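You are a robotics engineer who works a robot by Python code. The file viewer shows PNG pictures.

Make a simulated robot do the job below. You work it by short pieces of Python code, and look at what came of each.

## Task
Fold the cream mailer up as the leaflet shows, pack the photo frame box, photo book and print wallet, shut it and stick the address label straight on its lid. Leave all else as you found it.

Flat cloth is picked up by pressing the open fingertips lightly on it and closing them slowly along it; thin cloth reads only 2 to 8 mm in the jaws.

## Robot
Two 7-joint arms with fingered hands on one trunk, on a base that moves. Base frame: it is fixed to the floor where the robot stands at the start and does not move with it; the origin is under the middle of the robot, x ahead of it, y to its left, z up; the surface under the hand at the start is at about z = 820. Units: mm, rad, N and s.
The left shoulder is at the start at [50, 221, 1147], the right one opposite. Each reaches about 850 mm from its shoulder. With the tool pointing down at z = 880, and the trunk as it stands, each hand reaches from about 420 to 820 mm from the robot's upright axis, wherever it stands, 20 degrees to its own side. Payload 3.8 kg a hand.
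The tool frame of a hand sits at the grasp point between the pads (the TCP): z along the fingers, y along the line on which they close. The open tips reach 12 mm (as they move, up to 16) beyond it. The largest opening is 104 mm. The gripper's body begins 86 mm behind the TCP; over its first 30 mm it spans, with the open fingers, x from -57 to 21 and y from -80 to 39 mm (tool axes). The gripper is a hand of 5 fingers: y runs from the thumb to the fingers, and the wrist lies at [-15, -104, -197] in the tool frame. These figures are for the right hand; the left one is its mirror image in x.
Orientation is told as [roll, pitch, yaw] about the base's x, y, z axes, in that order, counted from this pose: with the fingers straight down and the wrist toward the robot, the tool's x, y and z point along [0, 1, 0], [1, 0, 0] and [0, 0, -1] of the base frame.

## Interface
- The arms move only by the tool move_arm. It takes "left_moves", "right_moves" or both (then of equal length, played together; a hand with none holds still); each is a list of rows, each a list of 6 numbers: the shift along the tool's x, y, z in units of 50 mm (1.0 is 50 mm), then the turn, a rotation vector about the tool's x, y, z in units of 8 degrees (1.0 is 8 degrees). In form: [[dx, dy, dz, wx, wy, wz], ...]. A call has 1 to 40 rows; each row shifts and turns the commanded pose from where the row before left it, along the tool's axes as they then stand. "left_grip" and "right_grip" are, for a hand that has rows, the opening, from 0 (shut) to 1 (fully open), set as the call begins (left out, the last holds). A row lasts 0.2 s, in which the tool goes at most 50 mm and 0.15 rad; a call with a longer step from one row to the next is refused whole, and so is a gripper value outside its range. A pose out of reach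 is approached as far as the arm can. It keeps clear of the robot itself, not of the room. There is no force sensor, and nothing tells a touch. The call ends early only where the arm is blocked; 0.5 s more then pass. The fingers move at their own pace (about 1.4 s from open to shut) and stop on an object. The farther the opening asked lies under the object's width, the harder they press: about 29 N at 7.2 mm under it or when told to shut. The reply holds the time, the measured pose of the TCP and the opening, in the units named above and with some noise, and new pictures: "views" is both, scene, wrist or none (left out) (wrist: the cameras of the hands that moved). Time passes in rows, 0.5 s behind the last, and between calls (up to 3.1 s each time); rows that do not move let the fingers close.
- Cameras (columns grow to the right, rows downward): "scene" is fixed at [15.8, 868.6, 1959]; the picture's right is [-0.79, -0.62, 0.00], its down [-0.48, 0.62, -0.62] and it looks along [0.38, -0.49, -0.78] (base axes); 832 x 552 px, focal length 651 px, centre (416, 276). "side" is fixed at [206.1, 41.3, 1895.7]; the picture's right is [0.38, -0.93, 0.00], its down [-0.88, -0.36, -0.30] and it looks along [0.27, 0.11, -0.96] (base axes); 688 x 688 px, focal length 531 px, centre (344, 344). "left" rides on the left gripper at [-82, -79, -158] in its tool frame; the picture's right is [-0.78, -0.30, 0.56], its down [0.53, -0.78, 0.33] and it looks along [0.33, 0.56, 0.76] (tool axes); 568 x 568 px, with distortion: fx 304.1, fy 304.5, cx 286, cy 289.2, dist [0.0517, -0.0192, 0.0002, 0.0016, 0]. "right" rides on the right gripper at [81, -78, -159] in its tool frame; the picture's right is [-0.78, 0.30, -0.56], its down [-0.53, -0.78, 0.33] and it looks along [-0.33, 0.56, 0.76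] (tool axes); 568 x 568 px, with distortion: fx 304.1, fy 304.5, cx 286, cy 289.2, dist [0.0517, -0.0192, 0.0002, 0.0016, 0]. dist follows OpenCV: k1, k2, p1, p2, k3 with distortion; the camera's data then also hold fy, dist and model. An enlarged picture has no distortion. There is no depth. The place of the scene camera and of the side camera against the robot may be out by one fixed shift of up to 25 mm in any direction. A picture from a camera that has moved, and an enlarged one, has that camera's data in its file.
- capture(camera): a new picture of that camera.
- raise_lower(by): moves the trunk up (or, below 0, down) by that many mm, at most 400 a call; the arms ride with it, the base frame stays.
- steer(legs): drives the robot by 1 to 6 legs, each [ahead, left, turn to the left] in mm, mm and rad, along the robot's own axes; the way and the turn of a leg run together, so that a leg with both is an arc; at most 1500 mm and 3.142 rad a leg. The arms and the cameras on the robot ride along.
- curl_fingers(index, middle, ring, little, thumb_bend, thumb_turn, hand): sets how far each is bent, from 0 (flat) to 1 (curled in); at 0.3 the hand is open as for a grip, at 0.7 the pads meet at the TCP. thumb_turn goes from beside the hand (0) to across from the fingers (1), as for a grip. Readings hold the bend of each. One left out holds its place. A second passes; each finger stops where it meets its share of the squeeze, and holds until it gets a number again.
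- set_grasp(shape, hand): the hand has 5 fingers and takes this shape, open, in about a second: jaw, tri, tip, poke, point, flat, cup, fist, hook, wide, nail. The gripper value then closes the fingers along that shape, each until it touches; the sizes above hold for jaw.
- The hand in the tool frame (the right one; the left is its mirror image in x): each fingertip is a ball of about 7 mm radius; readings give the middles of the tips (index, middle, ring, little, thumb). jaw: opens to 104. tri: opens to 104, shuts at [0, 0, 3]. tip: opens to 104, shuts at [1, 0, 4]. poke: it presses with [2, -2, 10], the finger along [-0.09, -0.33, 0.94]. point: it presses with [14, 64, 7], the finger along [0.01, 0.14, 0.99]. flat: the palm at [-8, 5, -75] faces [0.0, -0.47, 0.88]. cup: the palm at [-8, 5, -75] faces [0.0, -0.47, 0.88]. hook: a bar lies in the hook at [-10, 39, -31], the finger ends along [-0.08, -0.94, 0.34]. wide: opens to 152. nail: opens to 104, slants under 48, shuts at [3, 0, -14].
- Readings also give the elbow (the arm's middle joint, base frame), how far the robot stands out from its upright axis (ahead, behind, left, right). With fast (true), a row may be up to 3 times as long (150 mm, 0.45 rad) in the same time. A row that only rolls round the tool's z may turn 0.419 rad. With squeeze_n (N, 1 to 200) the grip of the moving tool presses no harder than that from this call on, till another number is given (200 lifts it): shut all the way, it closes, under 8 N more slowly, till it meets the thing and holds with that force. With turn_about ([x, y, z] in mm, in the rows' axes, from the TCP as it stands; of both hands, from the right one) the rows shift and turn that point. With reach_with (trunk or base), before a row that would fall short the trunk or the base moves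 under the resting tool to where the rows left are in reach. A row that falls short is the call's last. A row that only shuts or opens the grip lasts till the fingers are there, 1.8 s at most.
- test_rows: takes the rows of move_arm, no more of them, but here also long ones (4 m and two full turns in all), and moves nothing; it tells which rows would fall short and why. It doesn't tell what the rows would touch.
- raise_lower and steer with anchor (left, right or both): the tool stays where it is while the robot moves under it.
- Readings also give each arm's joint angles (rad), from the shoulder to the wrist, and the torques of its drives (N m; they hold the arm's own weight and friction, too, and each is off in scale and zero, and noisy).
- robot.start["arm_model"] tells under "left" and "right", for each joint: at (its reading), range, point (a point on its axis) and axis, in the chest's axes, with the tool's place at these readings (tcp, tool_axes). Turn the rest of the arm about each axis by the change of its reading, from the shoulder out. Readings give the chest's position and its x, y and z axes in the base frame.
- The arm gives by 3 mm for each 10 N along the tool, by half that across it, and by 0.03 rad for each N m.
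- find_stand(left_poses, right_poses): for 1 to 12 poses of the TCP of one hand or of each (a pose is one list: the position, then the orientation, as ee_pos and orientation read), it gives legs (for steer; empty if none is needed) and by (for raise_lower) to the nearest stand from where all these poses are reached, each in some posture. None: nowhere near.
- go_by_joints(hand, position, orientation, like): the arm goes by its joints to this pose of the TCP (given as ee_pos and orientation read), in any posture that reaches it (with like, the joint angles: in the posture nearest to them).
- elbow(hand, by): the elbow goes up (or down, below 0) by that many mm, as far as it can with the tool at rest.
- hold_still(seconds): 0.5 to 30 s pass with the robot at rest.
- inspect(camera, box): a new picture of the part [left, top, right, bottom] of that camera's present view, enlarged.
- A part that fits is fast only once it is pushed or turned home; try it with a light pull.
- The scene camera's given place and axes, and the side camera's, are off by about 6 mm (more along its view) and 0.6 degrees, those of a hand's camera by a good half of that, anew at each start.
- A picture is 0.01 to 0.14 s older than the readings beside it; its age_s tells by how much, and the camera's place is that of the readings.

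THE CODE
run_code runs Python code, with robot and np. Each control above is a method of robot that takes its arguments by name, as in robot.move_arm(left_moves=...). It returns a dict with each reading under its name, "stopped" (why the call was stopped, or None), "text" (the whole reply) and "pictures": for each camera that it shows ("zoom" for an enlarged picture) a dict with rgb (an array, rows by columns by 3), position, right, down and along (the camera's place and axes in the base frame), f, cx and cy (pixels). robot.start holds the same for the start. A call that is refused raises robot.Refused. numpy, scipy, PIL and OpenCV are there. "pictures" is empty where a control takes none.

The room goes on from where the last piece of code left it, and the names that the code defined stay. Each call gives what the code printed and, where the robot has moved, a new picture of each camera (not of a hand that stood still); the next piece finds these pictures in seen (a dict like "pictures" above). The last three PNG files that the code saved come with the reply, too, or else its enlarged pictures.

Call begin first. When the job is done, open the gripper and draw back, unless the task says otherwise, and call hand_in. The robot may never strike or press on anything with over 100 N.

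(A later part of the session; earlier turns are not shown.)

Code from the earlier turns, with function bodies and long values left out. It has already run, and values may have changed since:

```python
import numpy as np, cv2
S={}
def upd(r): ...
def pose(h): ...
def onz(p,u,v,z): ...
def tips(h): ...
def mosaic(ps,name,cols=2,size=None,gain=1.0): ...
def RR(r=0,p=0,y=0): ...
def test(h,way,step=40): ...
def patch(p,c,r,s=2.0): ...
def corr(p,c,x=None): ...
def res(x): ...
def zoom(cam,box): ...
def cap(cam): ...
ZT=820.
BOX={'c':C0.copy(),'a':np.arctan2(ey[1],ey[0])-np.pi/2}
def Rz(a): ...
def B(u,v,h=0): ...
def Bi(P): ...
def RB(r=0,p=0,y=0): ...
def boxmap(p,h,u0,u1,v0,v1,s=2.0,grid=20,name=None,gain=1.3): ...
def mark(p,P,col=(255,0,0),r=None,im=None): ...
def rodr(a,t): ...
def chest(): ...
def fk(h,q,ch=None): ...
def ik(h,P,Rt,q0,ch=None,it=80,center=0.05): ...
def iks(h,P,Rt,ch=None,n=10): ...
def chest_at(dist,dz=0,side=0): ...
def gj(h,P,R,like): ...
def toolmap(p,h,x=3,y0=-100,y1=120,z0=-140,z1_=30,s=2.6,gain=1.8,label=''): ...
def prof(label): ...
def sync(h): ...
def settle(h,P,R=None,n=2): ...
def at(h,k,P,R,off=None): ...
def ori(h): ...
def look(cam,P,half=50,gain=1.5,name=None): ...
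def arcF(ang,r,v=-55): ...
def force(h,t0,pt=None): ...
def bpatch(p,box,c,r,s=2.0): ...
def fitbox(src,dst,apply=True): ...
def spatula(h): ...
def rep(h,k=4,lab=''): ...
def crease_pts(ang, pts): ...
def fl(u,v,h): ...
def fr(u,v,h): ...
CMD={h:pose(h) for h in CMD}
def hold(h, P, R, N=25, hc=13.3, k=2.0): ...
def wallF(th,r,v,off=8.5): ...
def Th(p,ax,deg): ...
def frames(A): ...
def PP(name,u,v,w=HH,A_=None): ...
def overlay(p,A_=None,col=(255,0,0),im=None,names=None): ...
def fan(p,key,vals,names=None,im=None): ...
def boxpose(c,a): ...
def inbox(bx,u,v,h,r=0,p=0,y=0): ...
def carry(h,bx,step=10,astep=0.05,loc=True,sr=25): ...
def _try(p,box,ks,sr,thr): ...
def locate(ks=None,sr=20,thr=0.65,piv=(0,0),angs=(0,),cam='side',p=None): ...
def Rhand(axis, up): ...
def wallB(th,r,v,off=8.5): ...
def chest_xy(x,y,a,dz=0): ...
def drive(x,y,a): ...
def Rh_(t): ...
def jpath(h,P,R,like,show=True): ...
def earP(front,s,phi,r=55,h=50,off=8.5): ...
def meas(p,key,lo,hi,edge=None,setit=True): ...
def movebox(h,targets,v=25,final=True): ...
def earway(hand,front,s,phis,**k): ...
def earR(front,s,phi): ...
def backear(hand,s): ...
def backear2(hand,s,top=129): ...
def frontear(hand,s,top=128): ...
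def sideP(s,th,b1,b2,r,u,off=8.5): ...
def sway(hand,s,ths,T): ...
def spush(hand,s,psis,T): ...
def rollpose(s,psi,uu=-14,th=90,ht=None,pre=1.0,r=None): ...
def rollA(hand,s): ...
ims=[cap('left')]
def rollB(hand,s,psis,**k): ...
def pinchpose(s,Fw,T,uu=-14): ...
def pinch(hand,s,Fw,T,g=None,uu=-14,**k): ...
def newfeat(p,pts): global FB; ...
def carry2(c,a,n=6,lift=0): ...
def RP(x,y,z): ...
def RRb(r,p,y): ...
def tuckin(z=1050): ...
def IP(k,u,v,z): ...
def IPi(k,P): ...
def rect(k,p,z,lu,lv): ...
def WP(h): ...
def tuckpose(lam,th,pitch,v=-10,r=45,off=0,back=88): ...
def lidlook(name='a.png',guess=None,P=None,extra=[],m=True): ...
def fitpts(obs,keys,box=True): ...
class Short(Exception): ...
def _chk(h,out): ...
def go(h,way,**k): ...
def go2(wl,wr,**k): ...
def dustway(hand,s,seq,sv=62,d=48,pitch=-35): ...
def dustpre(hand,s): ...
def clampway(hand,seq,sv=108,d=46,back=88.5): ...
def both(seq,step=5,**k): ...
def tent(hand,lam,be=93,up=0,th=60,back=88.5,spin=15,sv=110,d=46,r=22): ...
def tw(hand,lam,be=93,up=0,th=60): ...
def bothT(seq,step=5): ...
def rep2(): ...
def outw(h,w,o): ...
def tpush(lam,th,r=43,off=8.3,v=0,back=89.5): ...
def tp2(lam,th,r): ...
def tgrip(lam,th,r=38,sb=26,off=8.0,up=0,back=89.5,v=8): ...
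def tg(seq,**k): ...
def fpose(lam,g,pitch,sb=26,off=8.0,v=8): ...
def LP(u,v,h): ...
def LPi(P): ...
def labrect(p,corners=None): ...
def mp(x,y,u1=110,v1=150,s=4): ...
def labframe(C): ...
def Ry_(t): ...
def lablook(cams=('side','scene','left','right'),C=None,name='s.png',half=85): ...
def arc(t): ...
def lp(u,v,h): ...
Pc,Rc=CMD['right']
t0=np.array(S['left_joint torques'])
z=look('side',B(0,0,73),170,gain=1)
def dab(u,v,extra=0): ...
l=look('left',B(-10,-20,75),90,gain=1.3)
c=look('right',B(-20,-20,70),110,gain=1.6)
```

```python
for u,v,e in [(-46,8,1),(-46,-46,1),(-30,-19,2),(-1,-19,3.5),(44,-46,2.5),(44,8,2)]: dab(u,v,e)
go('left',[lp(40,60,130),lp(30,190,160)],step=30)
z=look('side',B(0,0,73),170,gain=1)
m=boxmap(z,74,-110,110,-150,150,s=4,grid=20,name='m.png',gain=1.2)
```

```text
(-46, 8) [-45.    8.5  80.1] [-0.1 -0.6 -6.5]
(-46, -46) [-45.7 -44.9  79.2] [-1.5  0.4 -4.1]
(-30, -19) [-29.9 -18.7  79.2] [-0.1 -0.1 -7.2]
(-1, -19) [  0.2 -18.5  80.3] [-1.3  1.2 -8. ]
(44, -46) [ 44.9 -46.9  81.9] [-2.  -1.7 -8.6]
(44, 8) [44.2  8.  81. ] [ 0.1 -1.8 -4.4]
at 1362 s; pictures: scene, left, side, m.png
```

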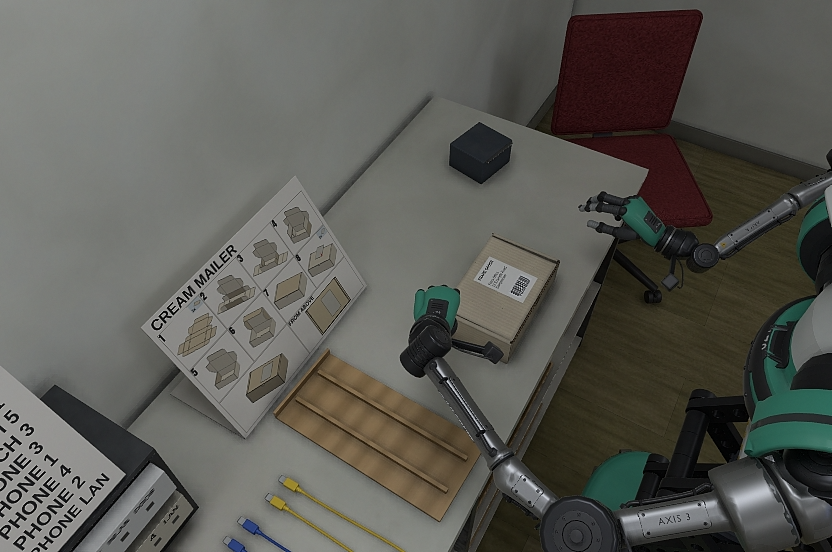

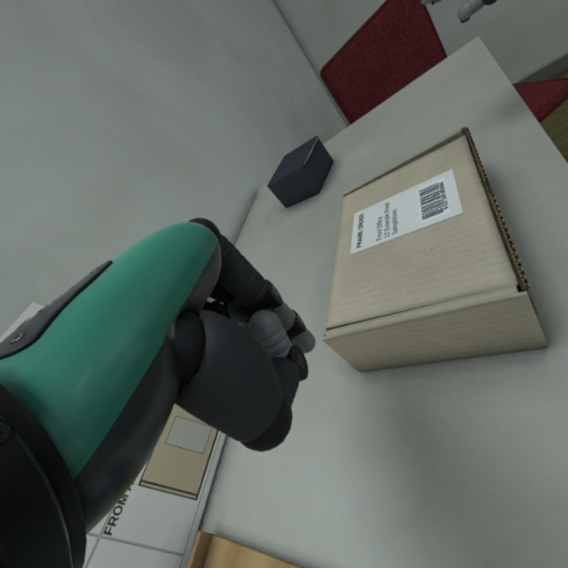

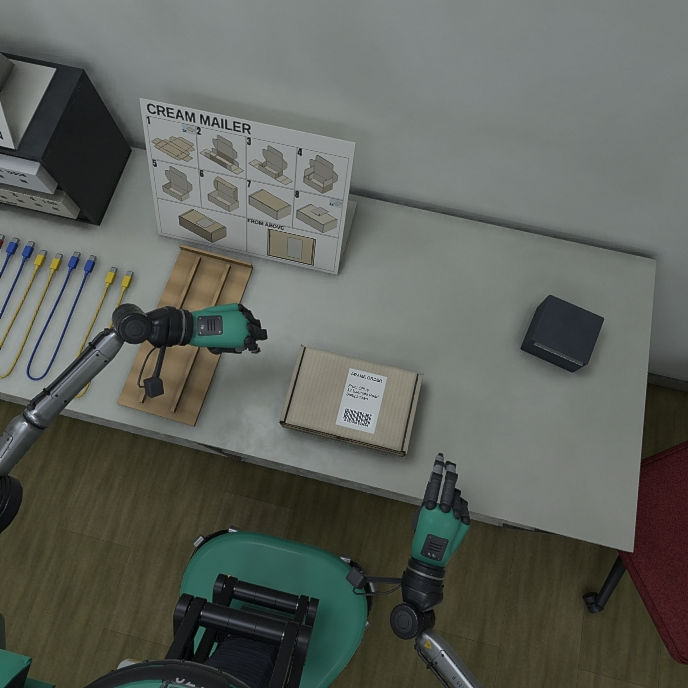

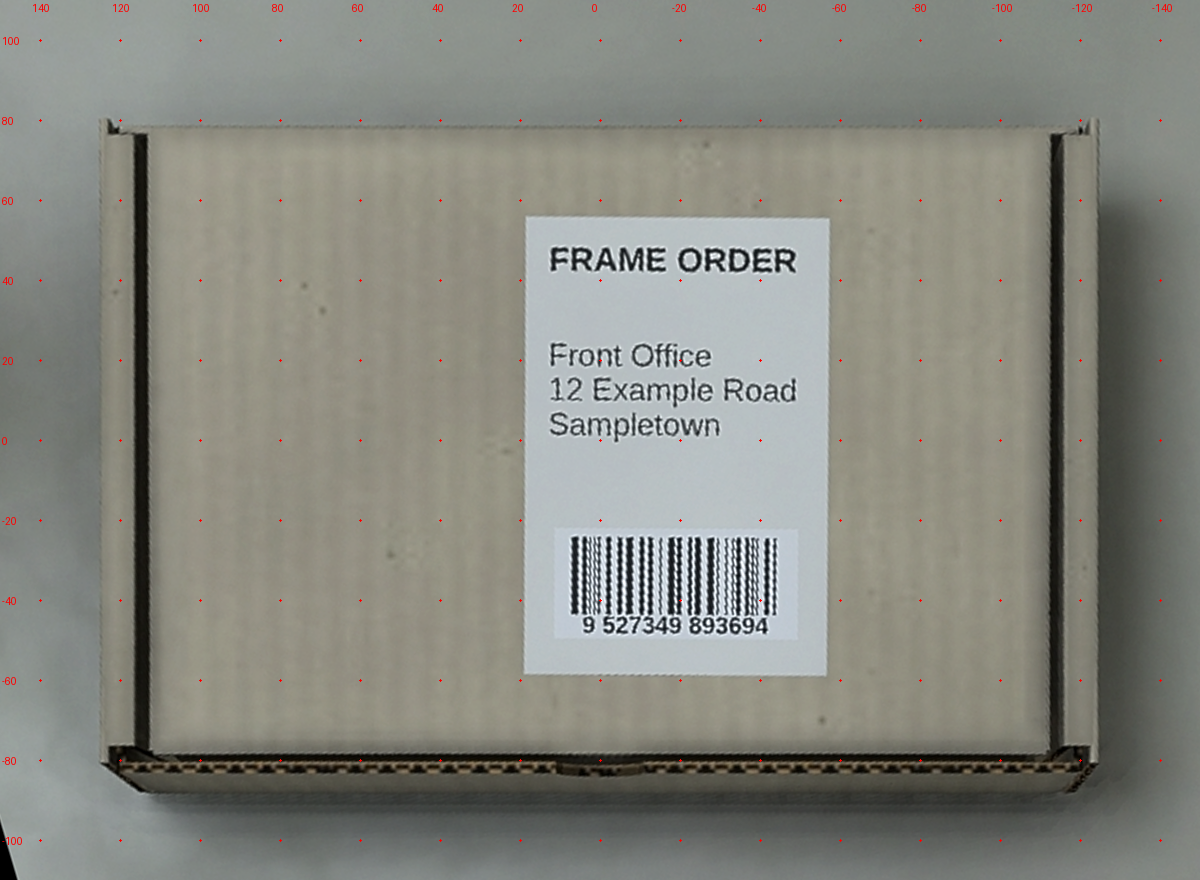

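```python
m0=m.copy()
go('left',[lp(10,60,125),lp(-1,-19,110),lp(-1,-19,88)],step=30); t0=np.array(S['left_joint torques'])
go('left',[lp(-1,-19,77.5)],step=4)
print(Bi(tips('left')[0]),np.round(force('left',t0),1))
go('left',[lp(-1,-27,77.5)],step=2)
print(Bi(tips('left')[0]),np.round(force('left',t0),1))
go('left',[lp(-1,-27,100)],step=8)
go('left',[lp(20,60,130),lp(30,190,160)],step=30)
z=look('side',B(0,0,73),170,gain=1)
m=boxmap(z,74,-110,110,-150,150,s=4,grid=20,name='m.png',gain=1.2)
def shift(m0,m,box):
    x0,y0,x1,y1=box; g=lambda i: cv2.cvtColor(i,cv2.COLOR_RGB2GRAY).astype(np.float32) 
    f=lambda i: i[y0:y1,x0:x1,1].astype(np.float32)
    r=cv2.matchTemplate(m[y0-40:y1+40,x0-40:x1+40,2].astype(np.float32),m0[y0:y1,x0:x1,2].astype(np.float32),cv2.TM_CCOEFF_NORMED); _,mx,_,loc=cv2.minMaxLoc(r); return (np.array(loc)-40)/4,round(mx,2)
print('label',shift(m0,m,(510,205,845,690)),'box L',shift(m0,m,(90,700,200,800)),'box R',shift(m0,m,(1020,100,1120,200)))
```

```text
[ -0.3 -20.4  81. ] [-0.9 -1.2 -4.4]
[ -2.9 -24.3  80.5] [-0.6 -1.4 -2.8]
label (array([0., 0.]), 1.0) box L (array([0., 0.]), 1.0) box R (array([0., 0.]), 1.0)
at 1370 s; pictures: scene, left, side, m.png
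```

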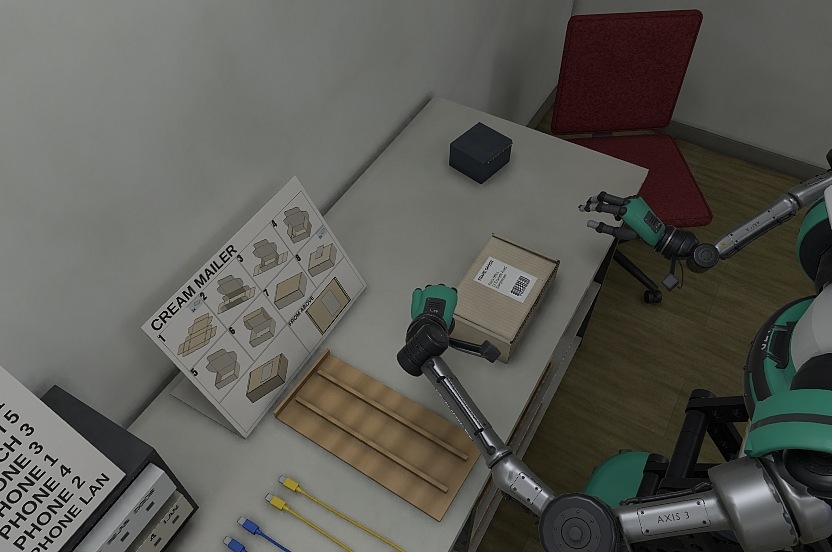

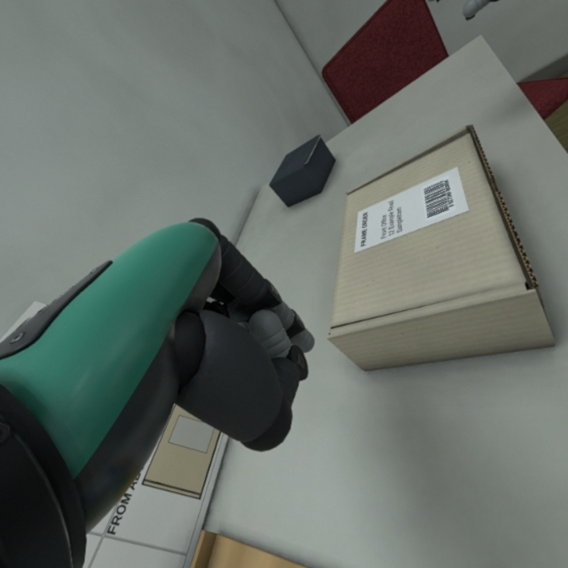

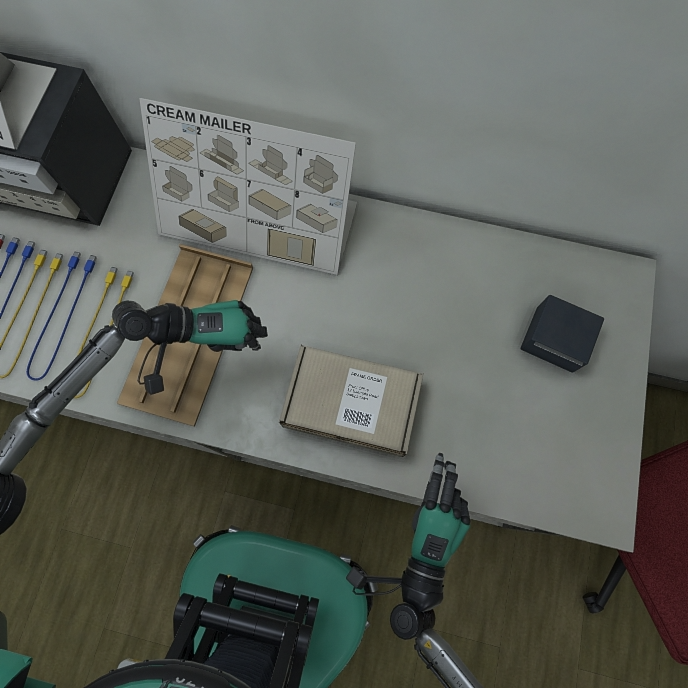

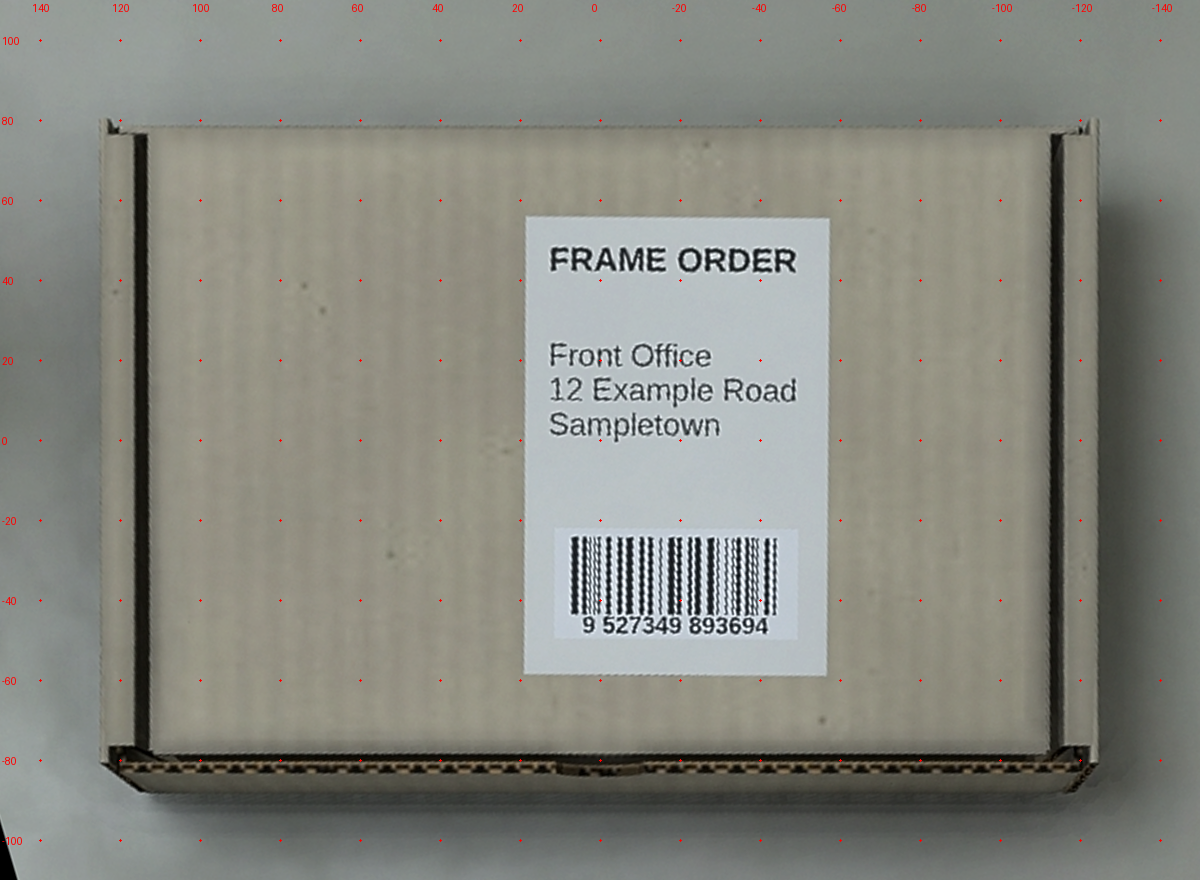

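```python
go('left',[lp(-60,260,230)],step=35)
upd(robot.set_grasp(shape='jaw',hand='left')); upd(robot.set_grasp(shape='jaw',hand='right'))
x0,y0,a0=S['robot x, y, heading']
wl=(RP(385,260,1080),Rz(a0)@RR(0,0,-55)); wr=(RP(385,-260,1080),Rz(a0)@RR(0,0,55))
print(test('left',[wl]).split('\n')[0]); print(test('right',[(pose('right')[0]+[0,0,50],CMD['right'][1]),wr]).split('\n')[0])
```

```text
every row is in reach
every row is in reach
at 1374 s; pictures: scene, right, left, side
```

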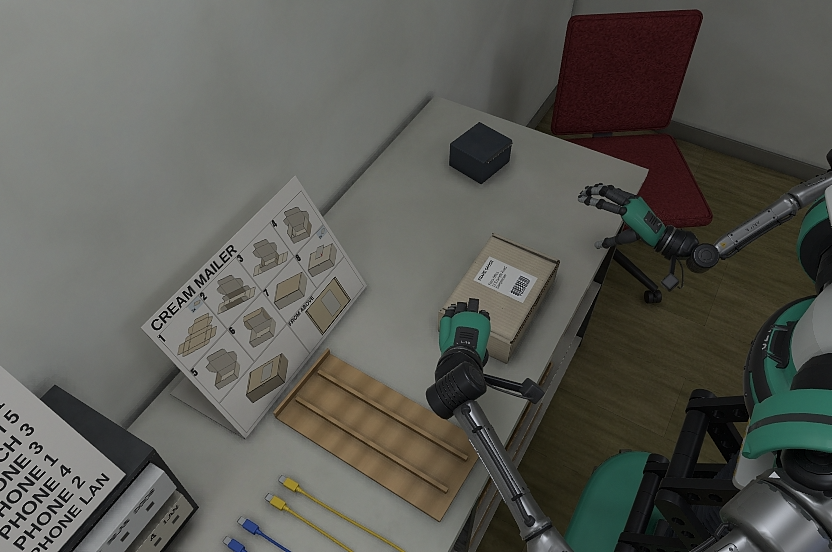

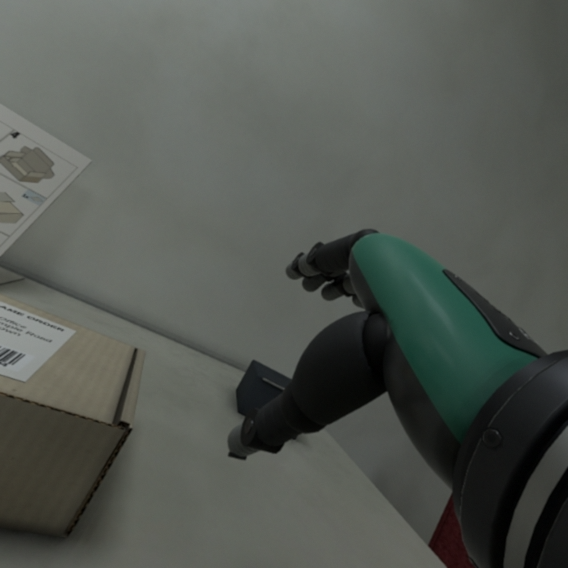

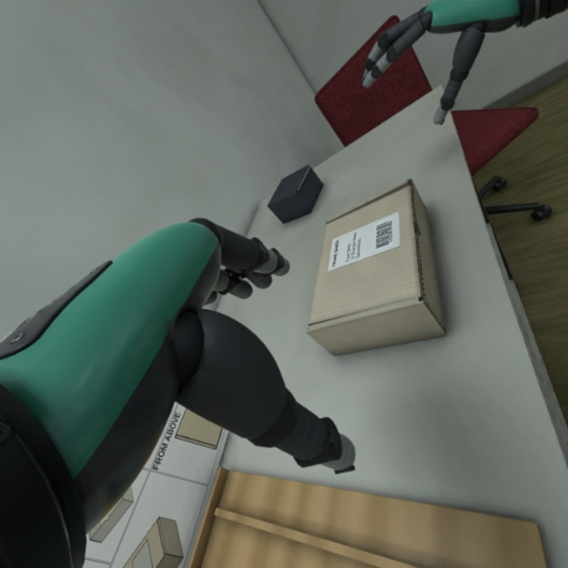

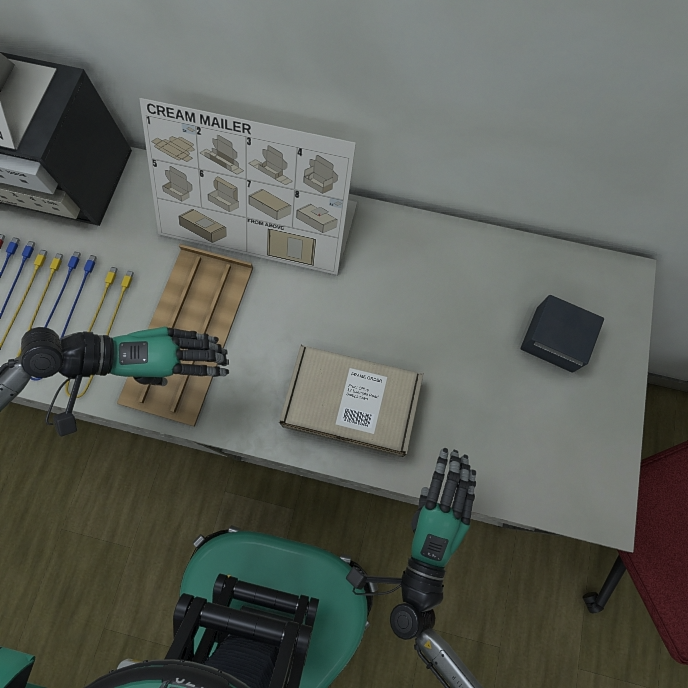

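```python
go('right',[(pose('right')[0]+[0,0,50],CMD['right'][1]),wr],step=30,grip=1.0,squeeze_n=200)
go('left',[wl],step=30,grip=1.0)
upd(robot.hold_still(seconds=10))
z=look('side',B(0,0,73),170,gain=1)
m=boxmap(z,74,-110,110,-150,150,s=4,grid=20,gain=1.2)
print('label',shift(m0,m,(510,205,845,690)),'box L',shift(m0,m,(90,700,200,800)),'box R',shift(m0,m,(1020,100,1120,200)))
s0=robot.start['pictures']; print(list(s0))
ims=[]
for cm in ('side','scene'):
    if cm in s0: ims+=[s0[cm],cap(cm)]
mosaic(ims,'cmp.png',cols=2)
mosaic([look('scene',B(0,0,45),130,gain=1.3),look('left',B(0,0,45),150,gain=1.3),look('right',B(0,0,45),160,gain=1.6),z],'s.png',cols=2)
print(S['left_width'],S['right_width'])
```

```text
Traceback (most recent call last):
  File "code177", line 2, in <module>
    go('right',[(pose('right')[0]+[0,0,50],CMD['right'][1]),wr],step=30,grip=1.0,squeeze_n=200)
    ~~^^^^^^^^^^^^^^^^^^^^^^^^^^^^^^^^^^^^^^^^^^^^^^^^^^^^^^^^^^^^^^^^^^^^^^^^^^^^^^^^^^^^^^^^^
  File "code124", line 12, in go
    out=_go(h,way,**k); _chk(h,out); return out
                        ~~~~^^^^^^^
  File "code124", line 10, in _chk
    CMD[h]=(p,R); raise Short('%s off by %.0f mm %.2f rad %s'%(h,e,ea,txt))
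                  ^^^^^^^^^^^^^^^^^^^^^^^^^^^^^^^^^^^^^^^^^^^^^^^^^^^^^^^^^
Short: right off by 57 mm 1.11 rad ['right hand out of reach, approached as far as the arm can: row 6 (row 6: joint 4 at its end (1 is at the shoulder); short by 8.0 mm and 0.105 rad)']
at 1377 s; pictures: scene, right, side
```

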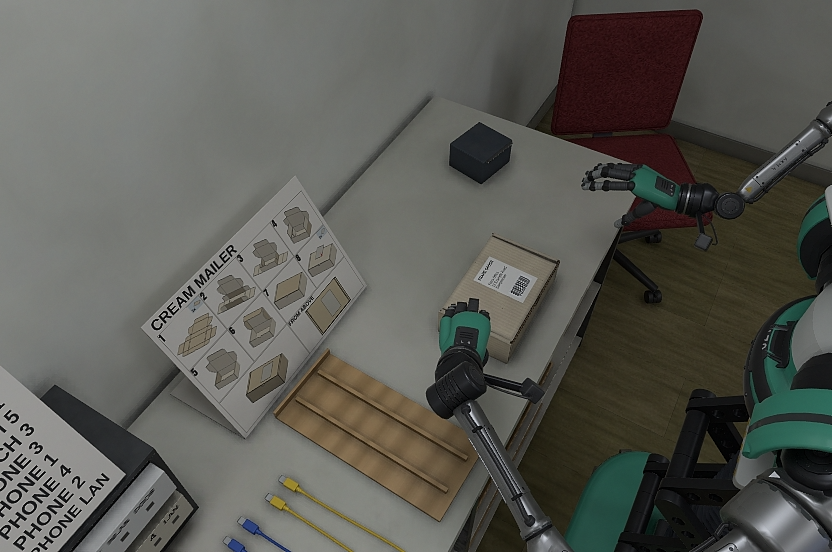

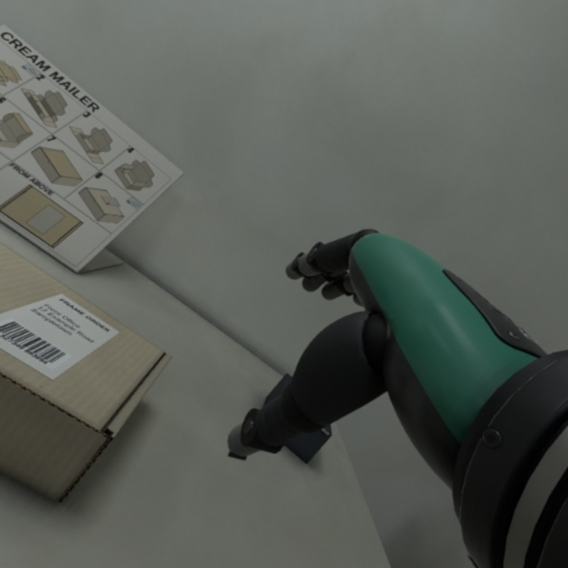

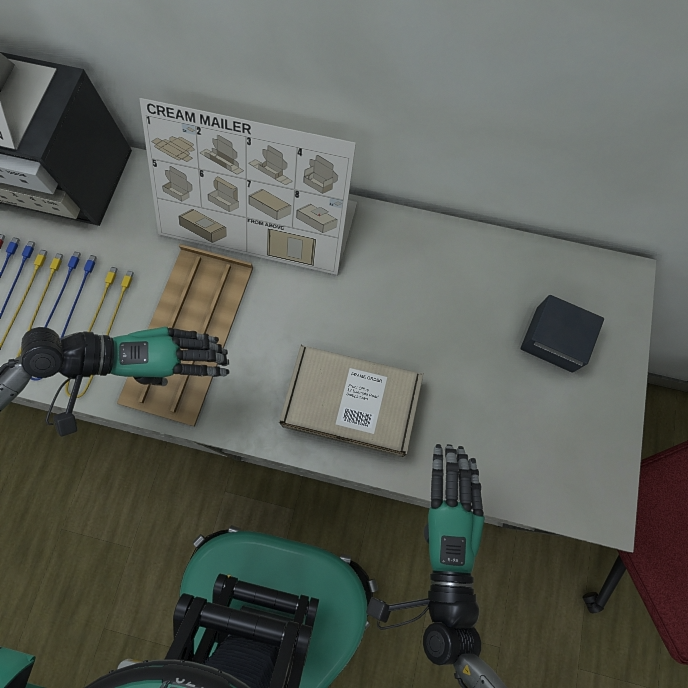

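```python
go('left',[wl],step=30,grip=1.0)
upd(robot.hold_still(seconds=10))
z=look('side',B(0,0,73),170,gain=1)
m=boxmap(z,74,-110,110,-150,150,s=4,grid=20,gain=1.2)
print('label',shift(m0,m,(510,205,845,690)),'box L',shift(m0,m,(90,700,200,800)),'box R',shift(m0,m,(1020,100,1120,200)))
s0=robot.start['pictures']; print(list(s0))
ims=[]
for cm in ('side','scene'):
    if cm in s0: ims+=[s0[cm],cap(cm)]
mosaic(ims,'cmp.png',cols=2)
mosaic([look('scene',B(0,0,45),130,gain=1.3),look('left',B(0,0,45),150,gain=1.3),look('right',B(0,0,45),160,gain=1.6),z],'s.png',cols=2)
print(S['left_width'],S['right_width'],Bi(pose('left')[0]),Bi(pose('right')[0]))
```

```text
label (array([0., 0.]), 1.0) box L (array([0., 0.]), 1.0) box R (array([0., 0.]), 1.0)
['scene', 'right', 'left', 'side']
98.6 95.7 [-178.1  366.6  259.2] [-124.5 -165.5  230.5]
at 1395 s; pictures: scene, left, side, cmp.png, s.png
```

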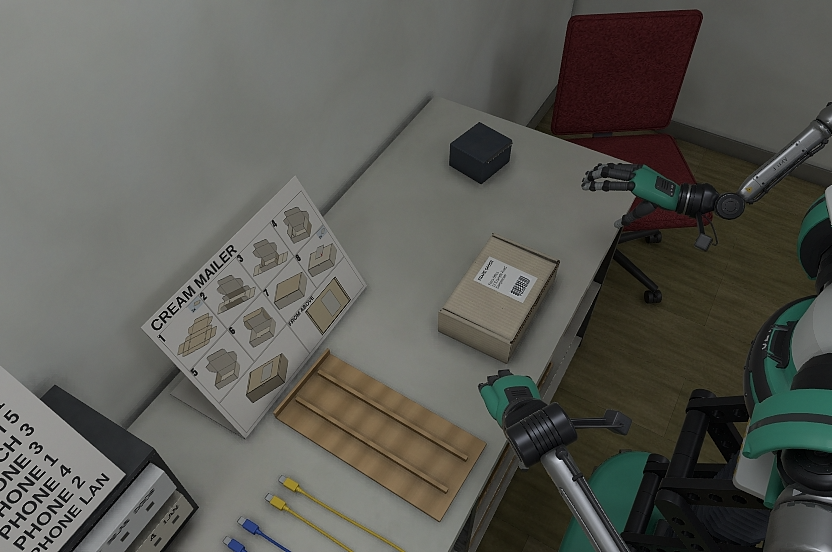

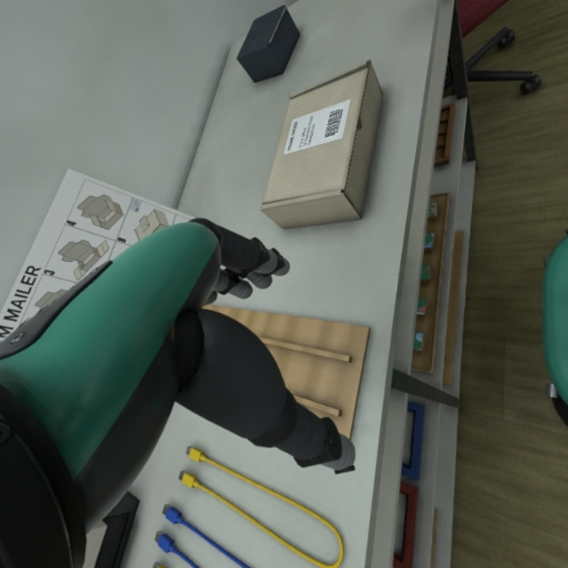

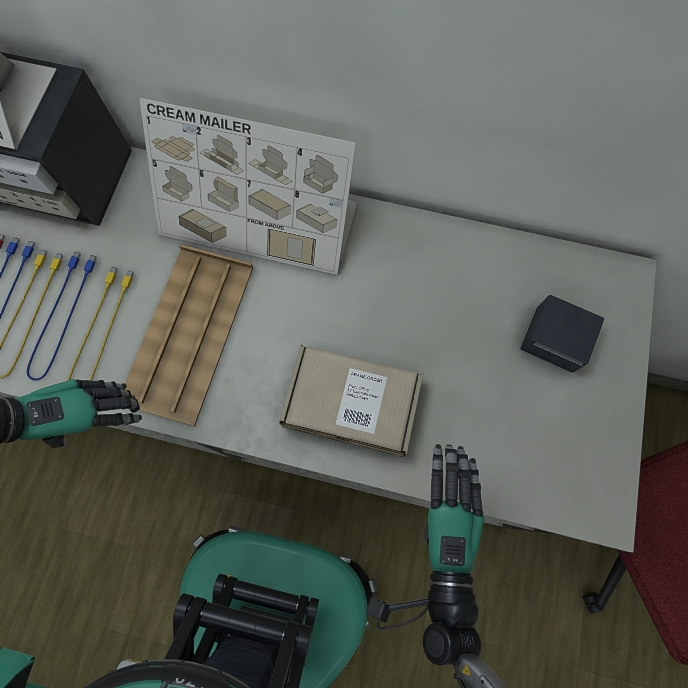

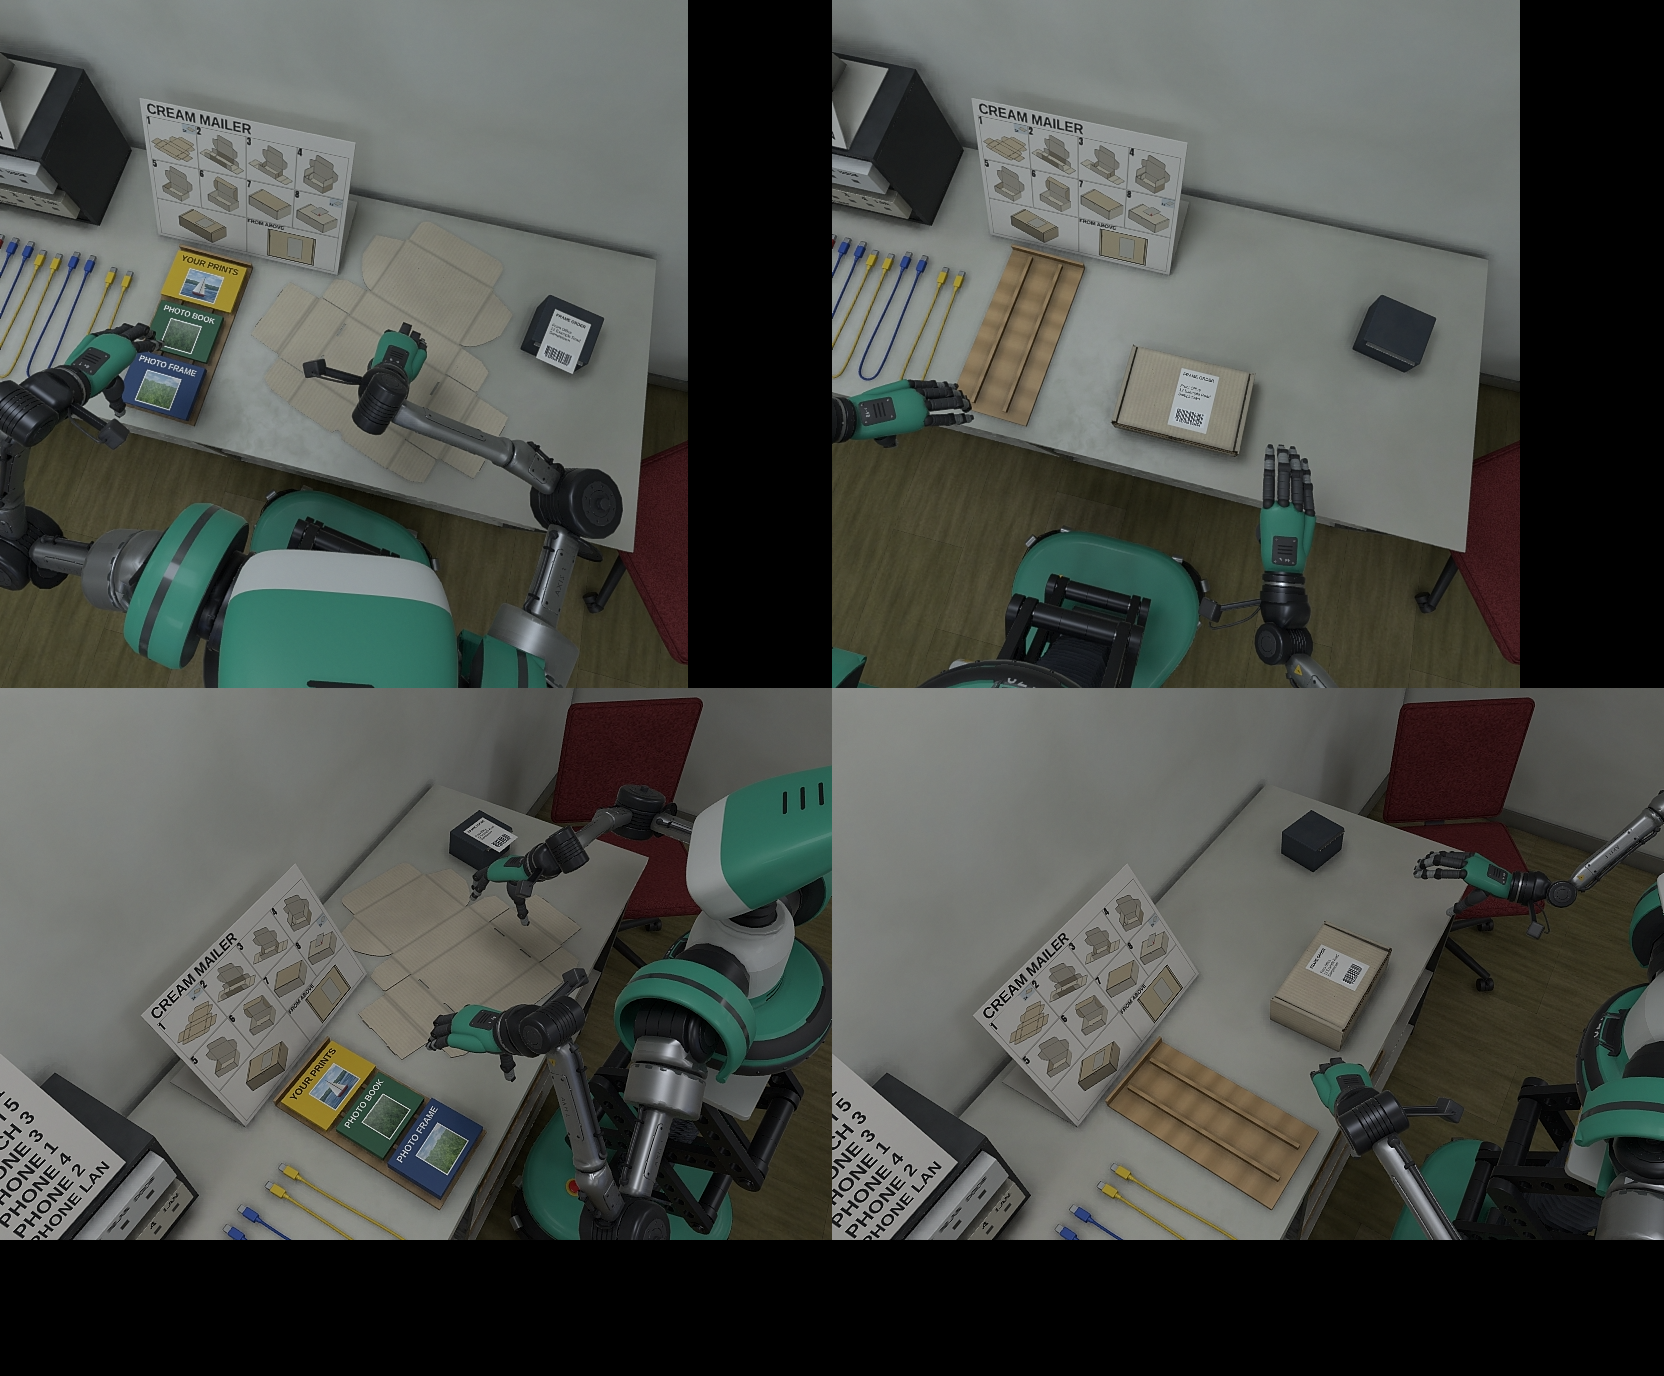

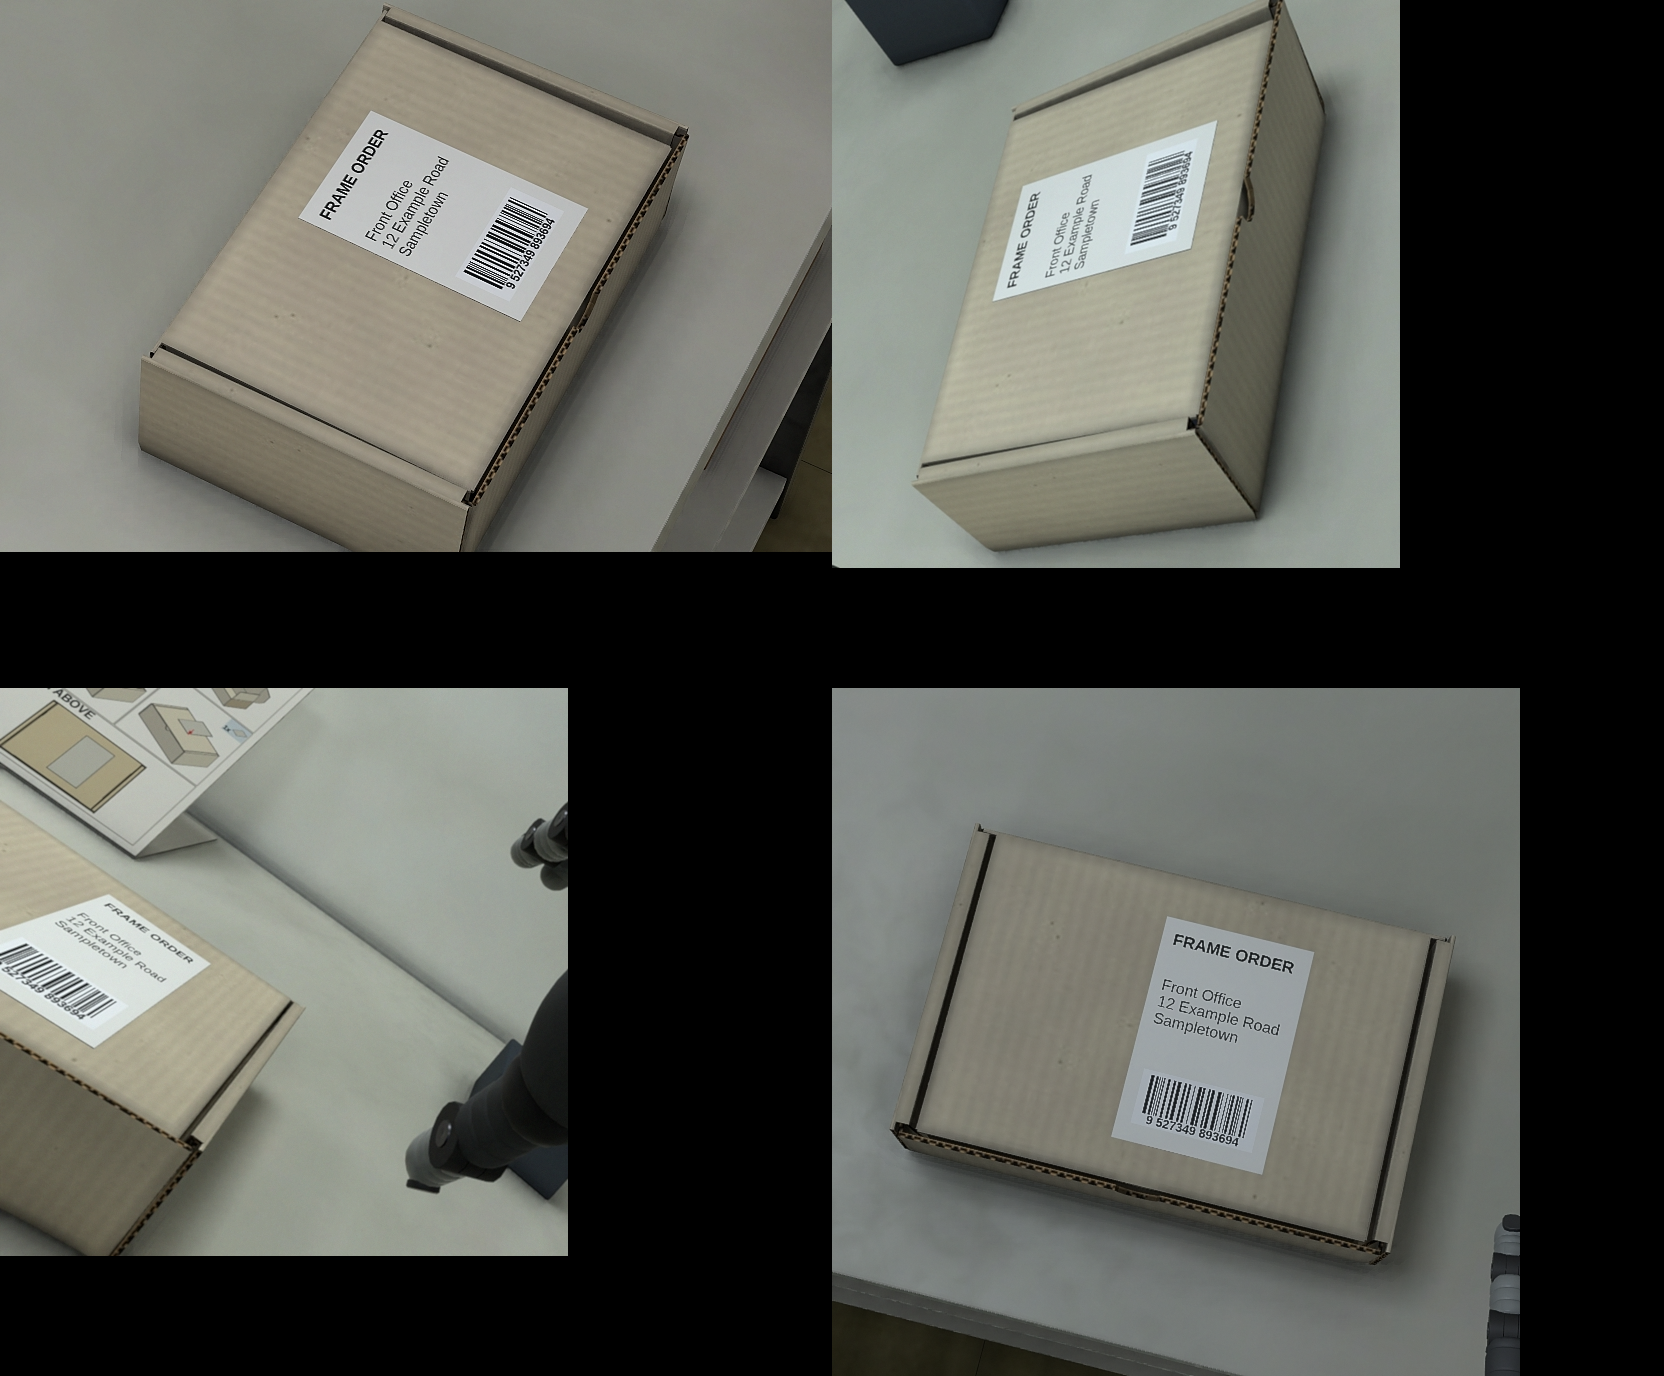

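Request:
hand_in()

```text
Handed in.
```

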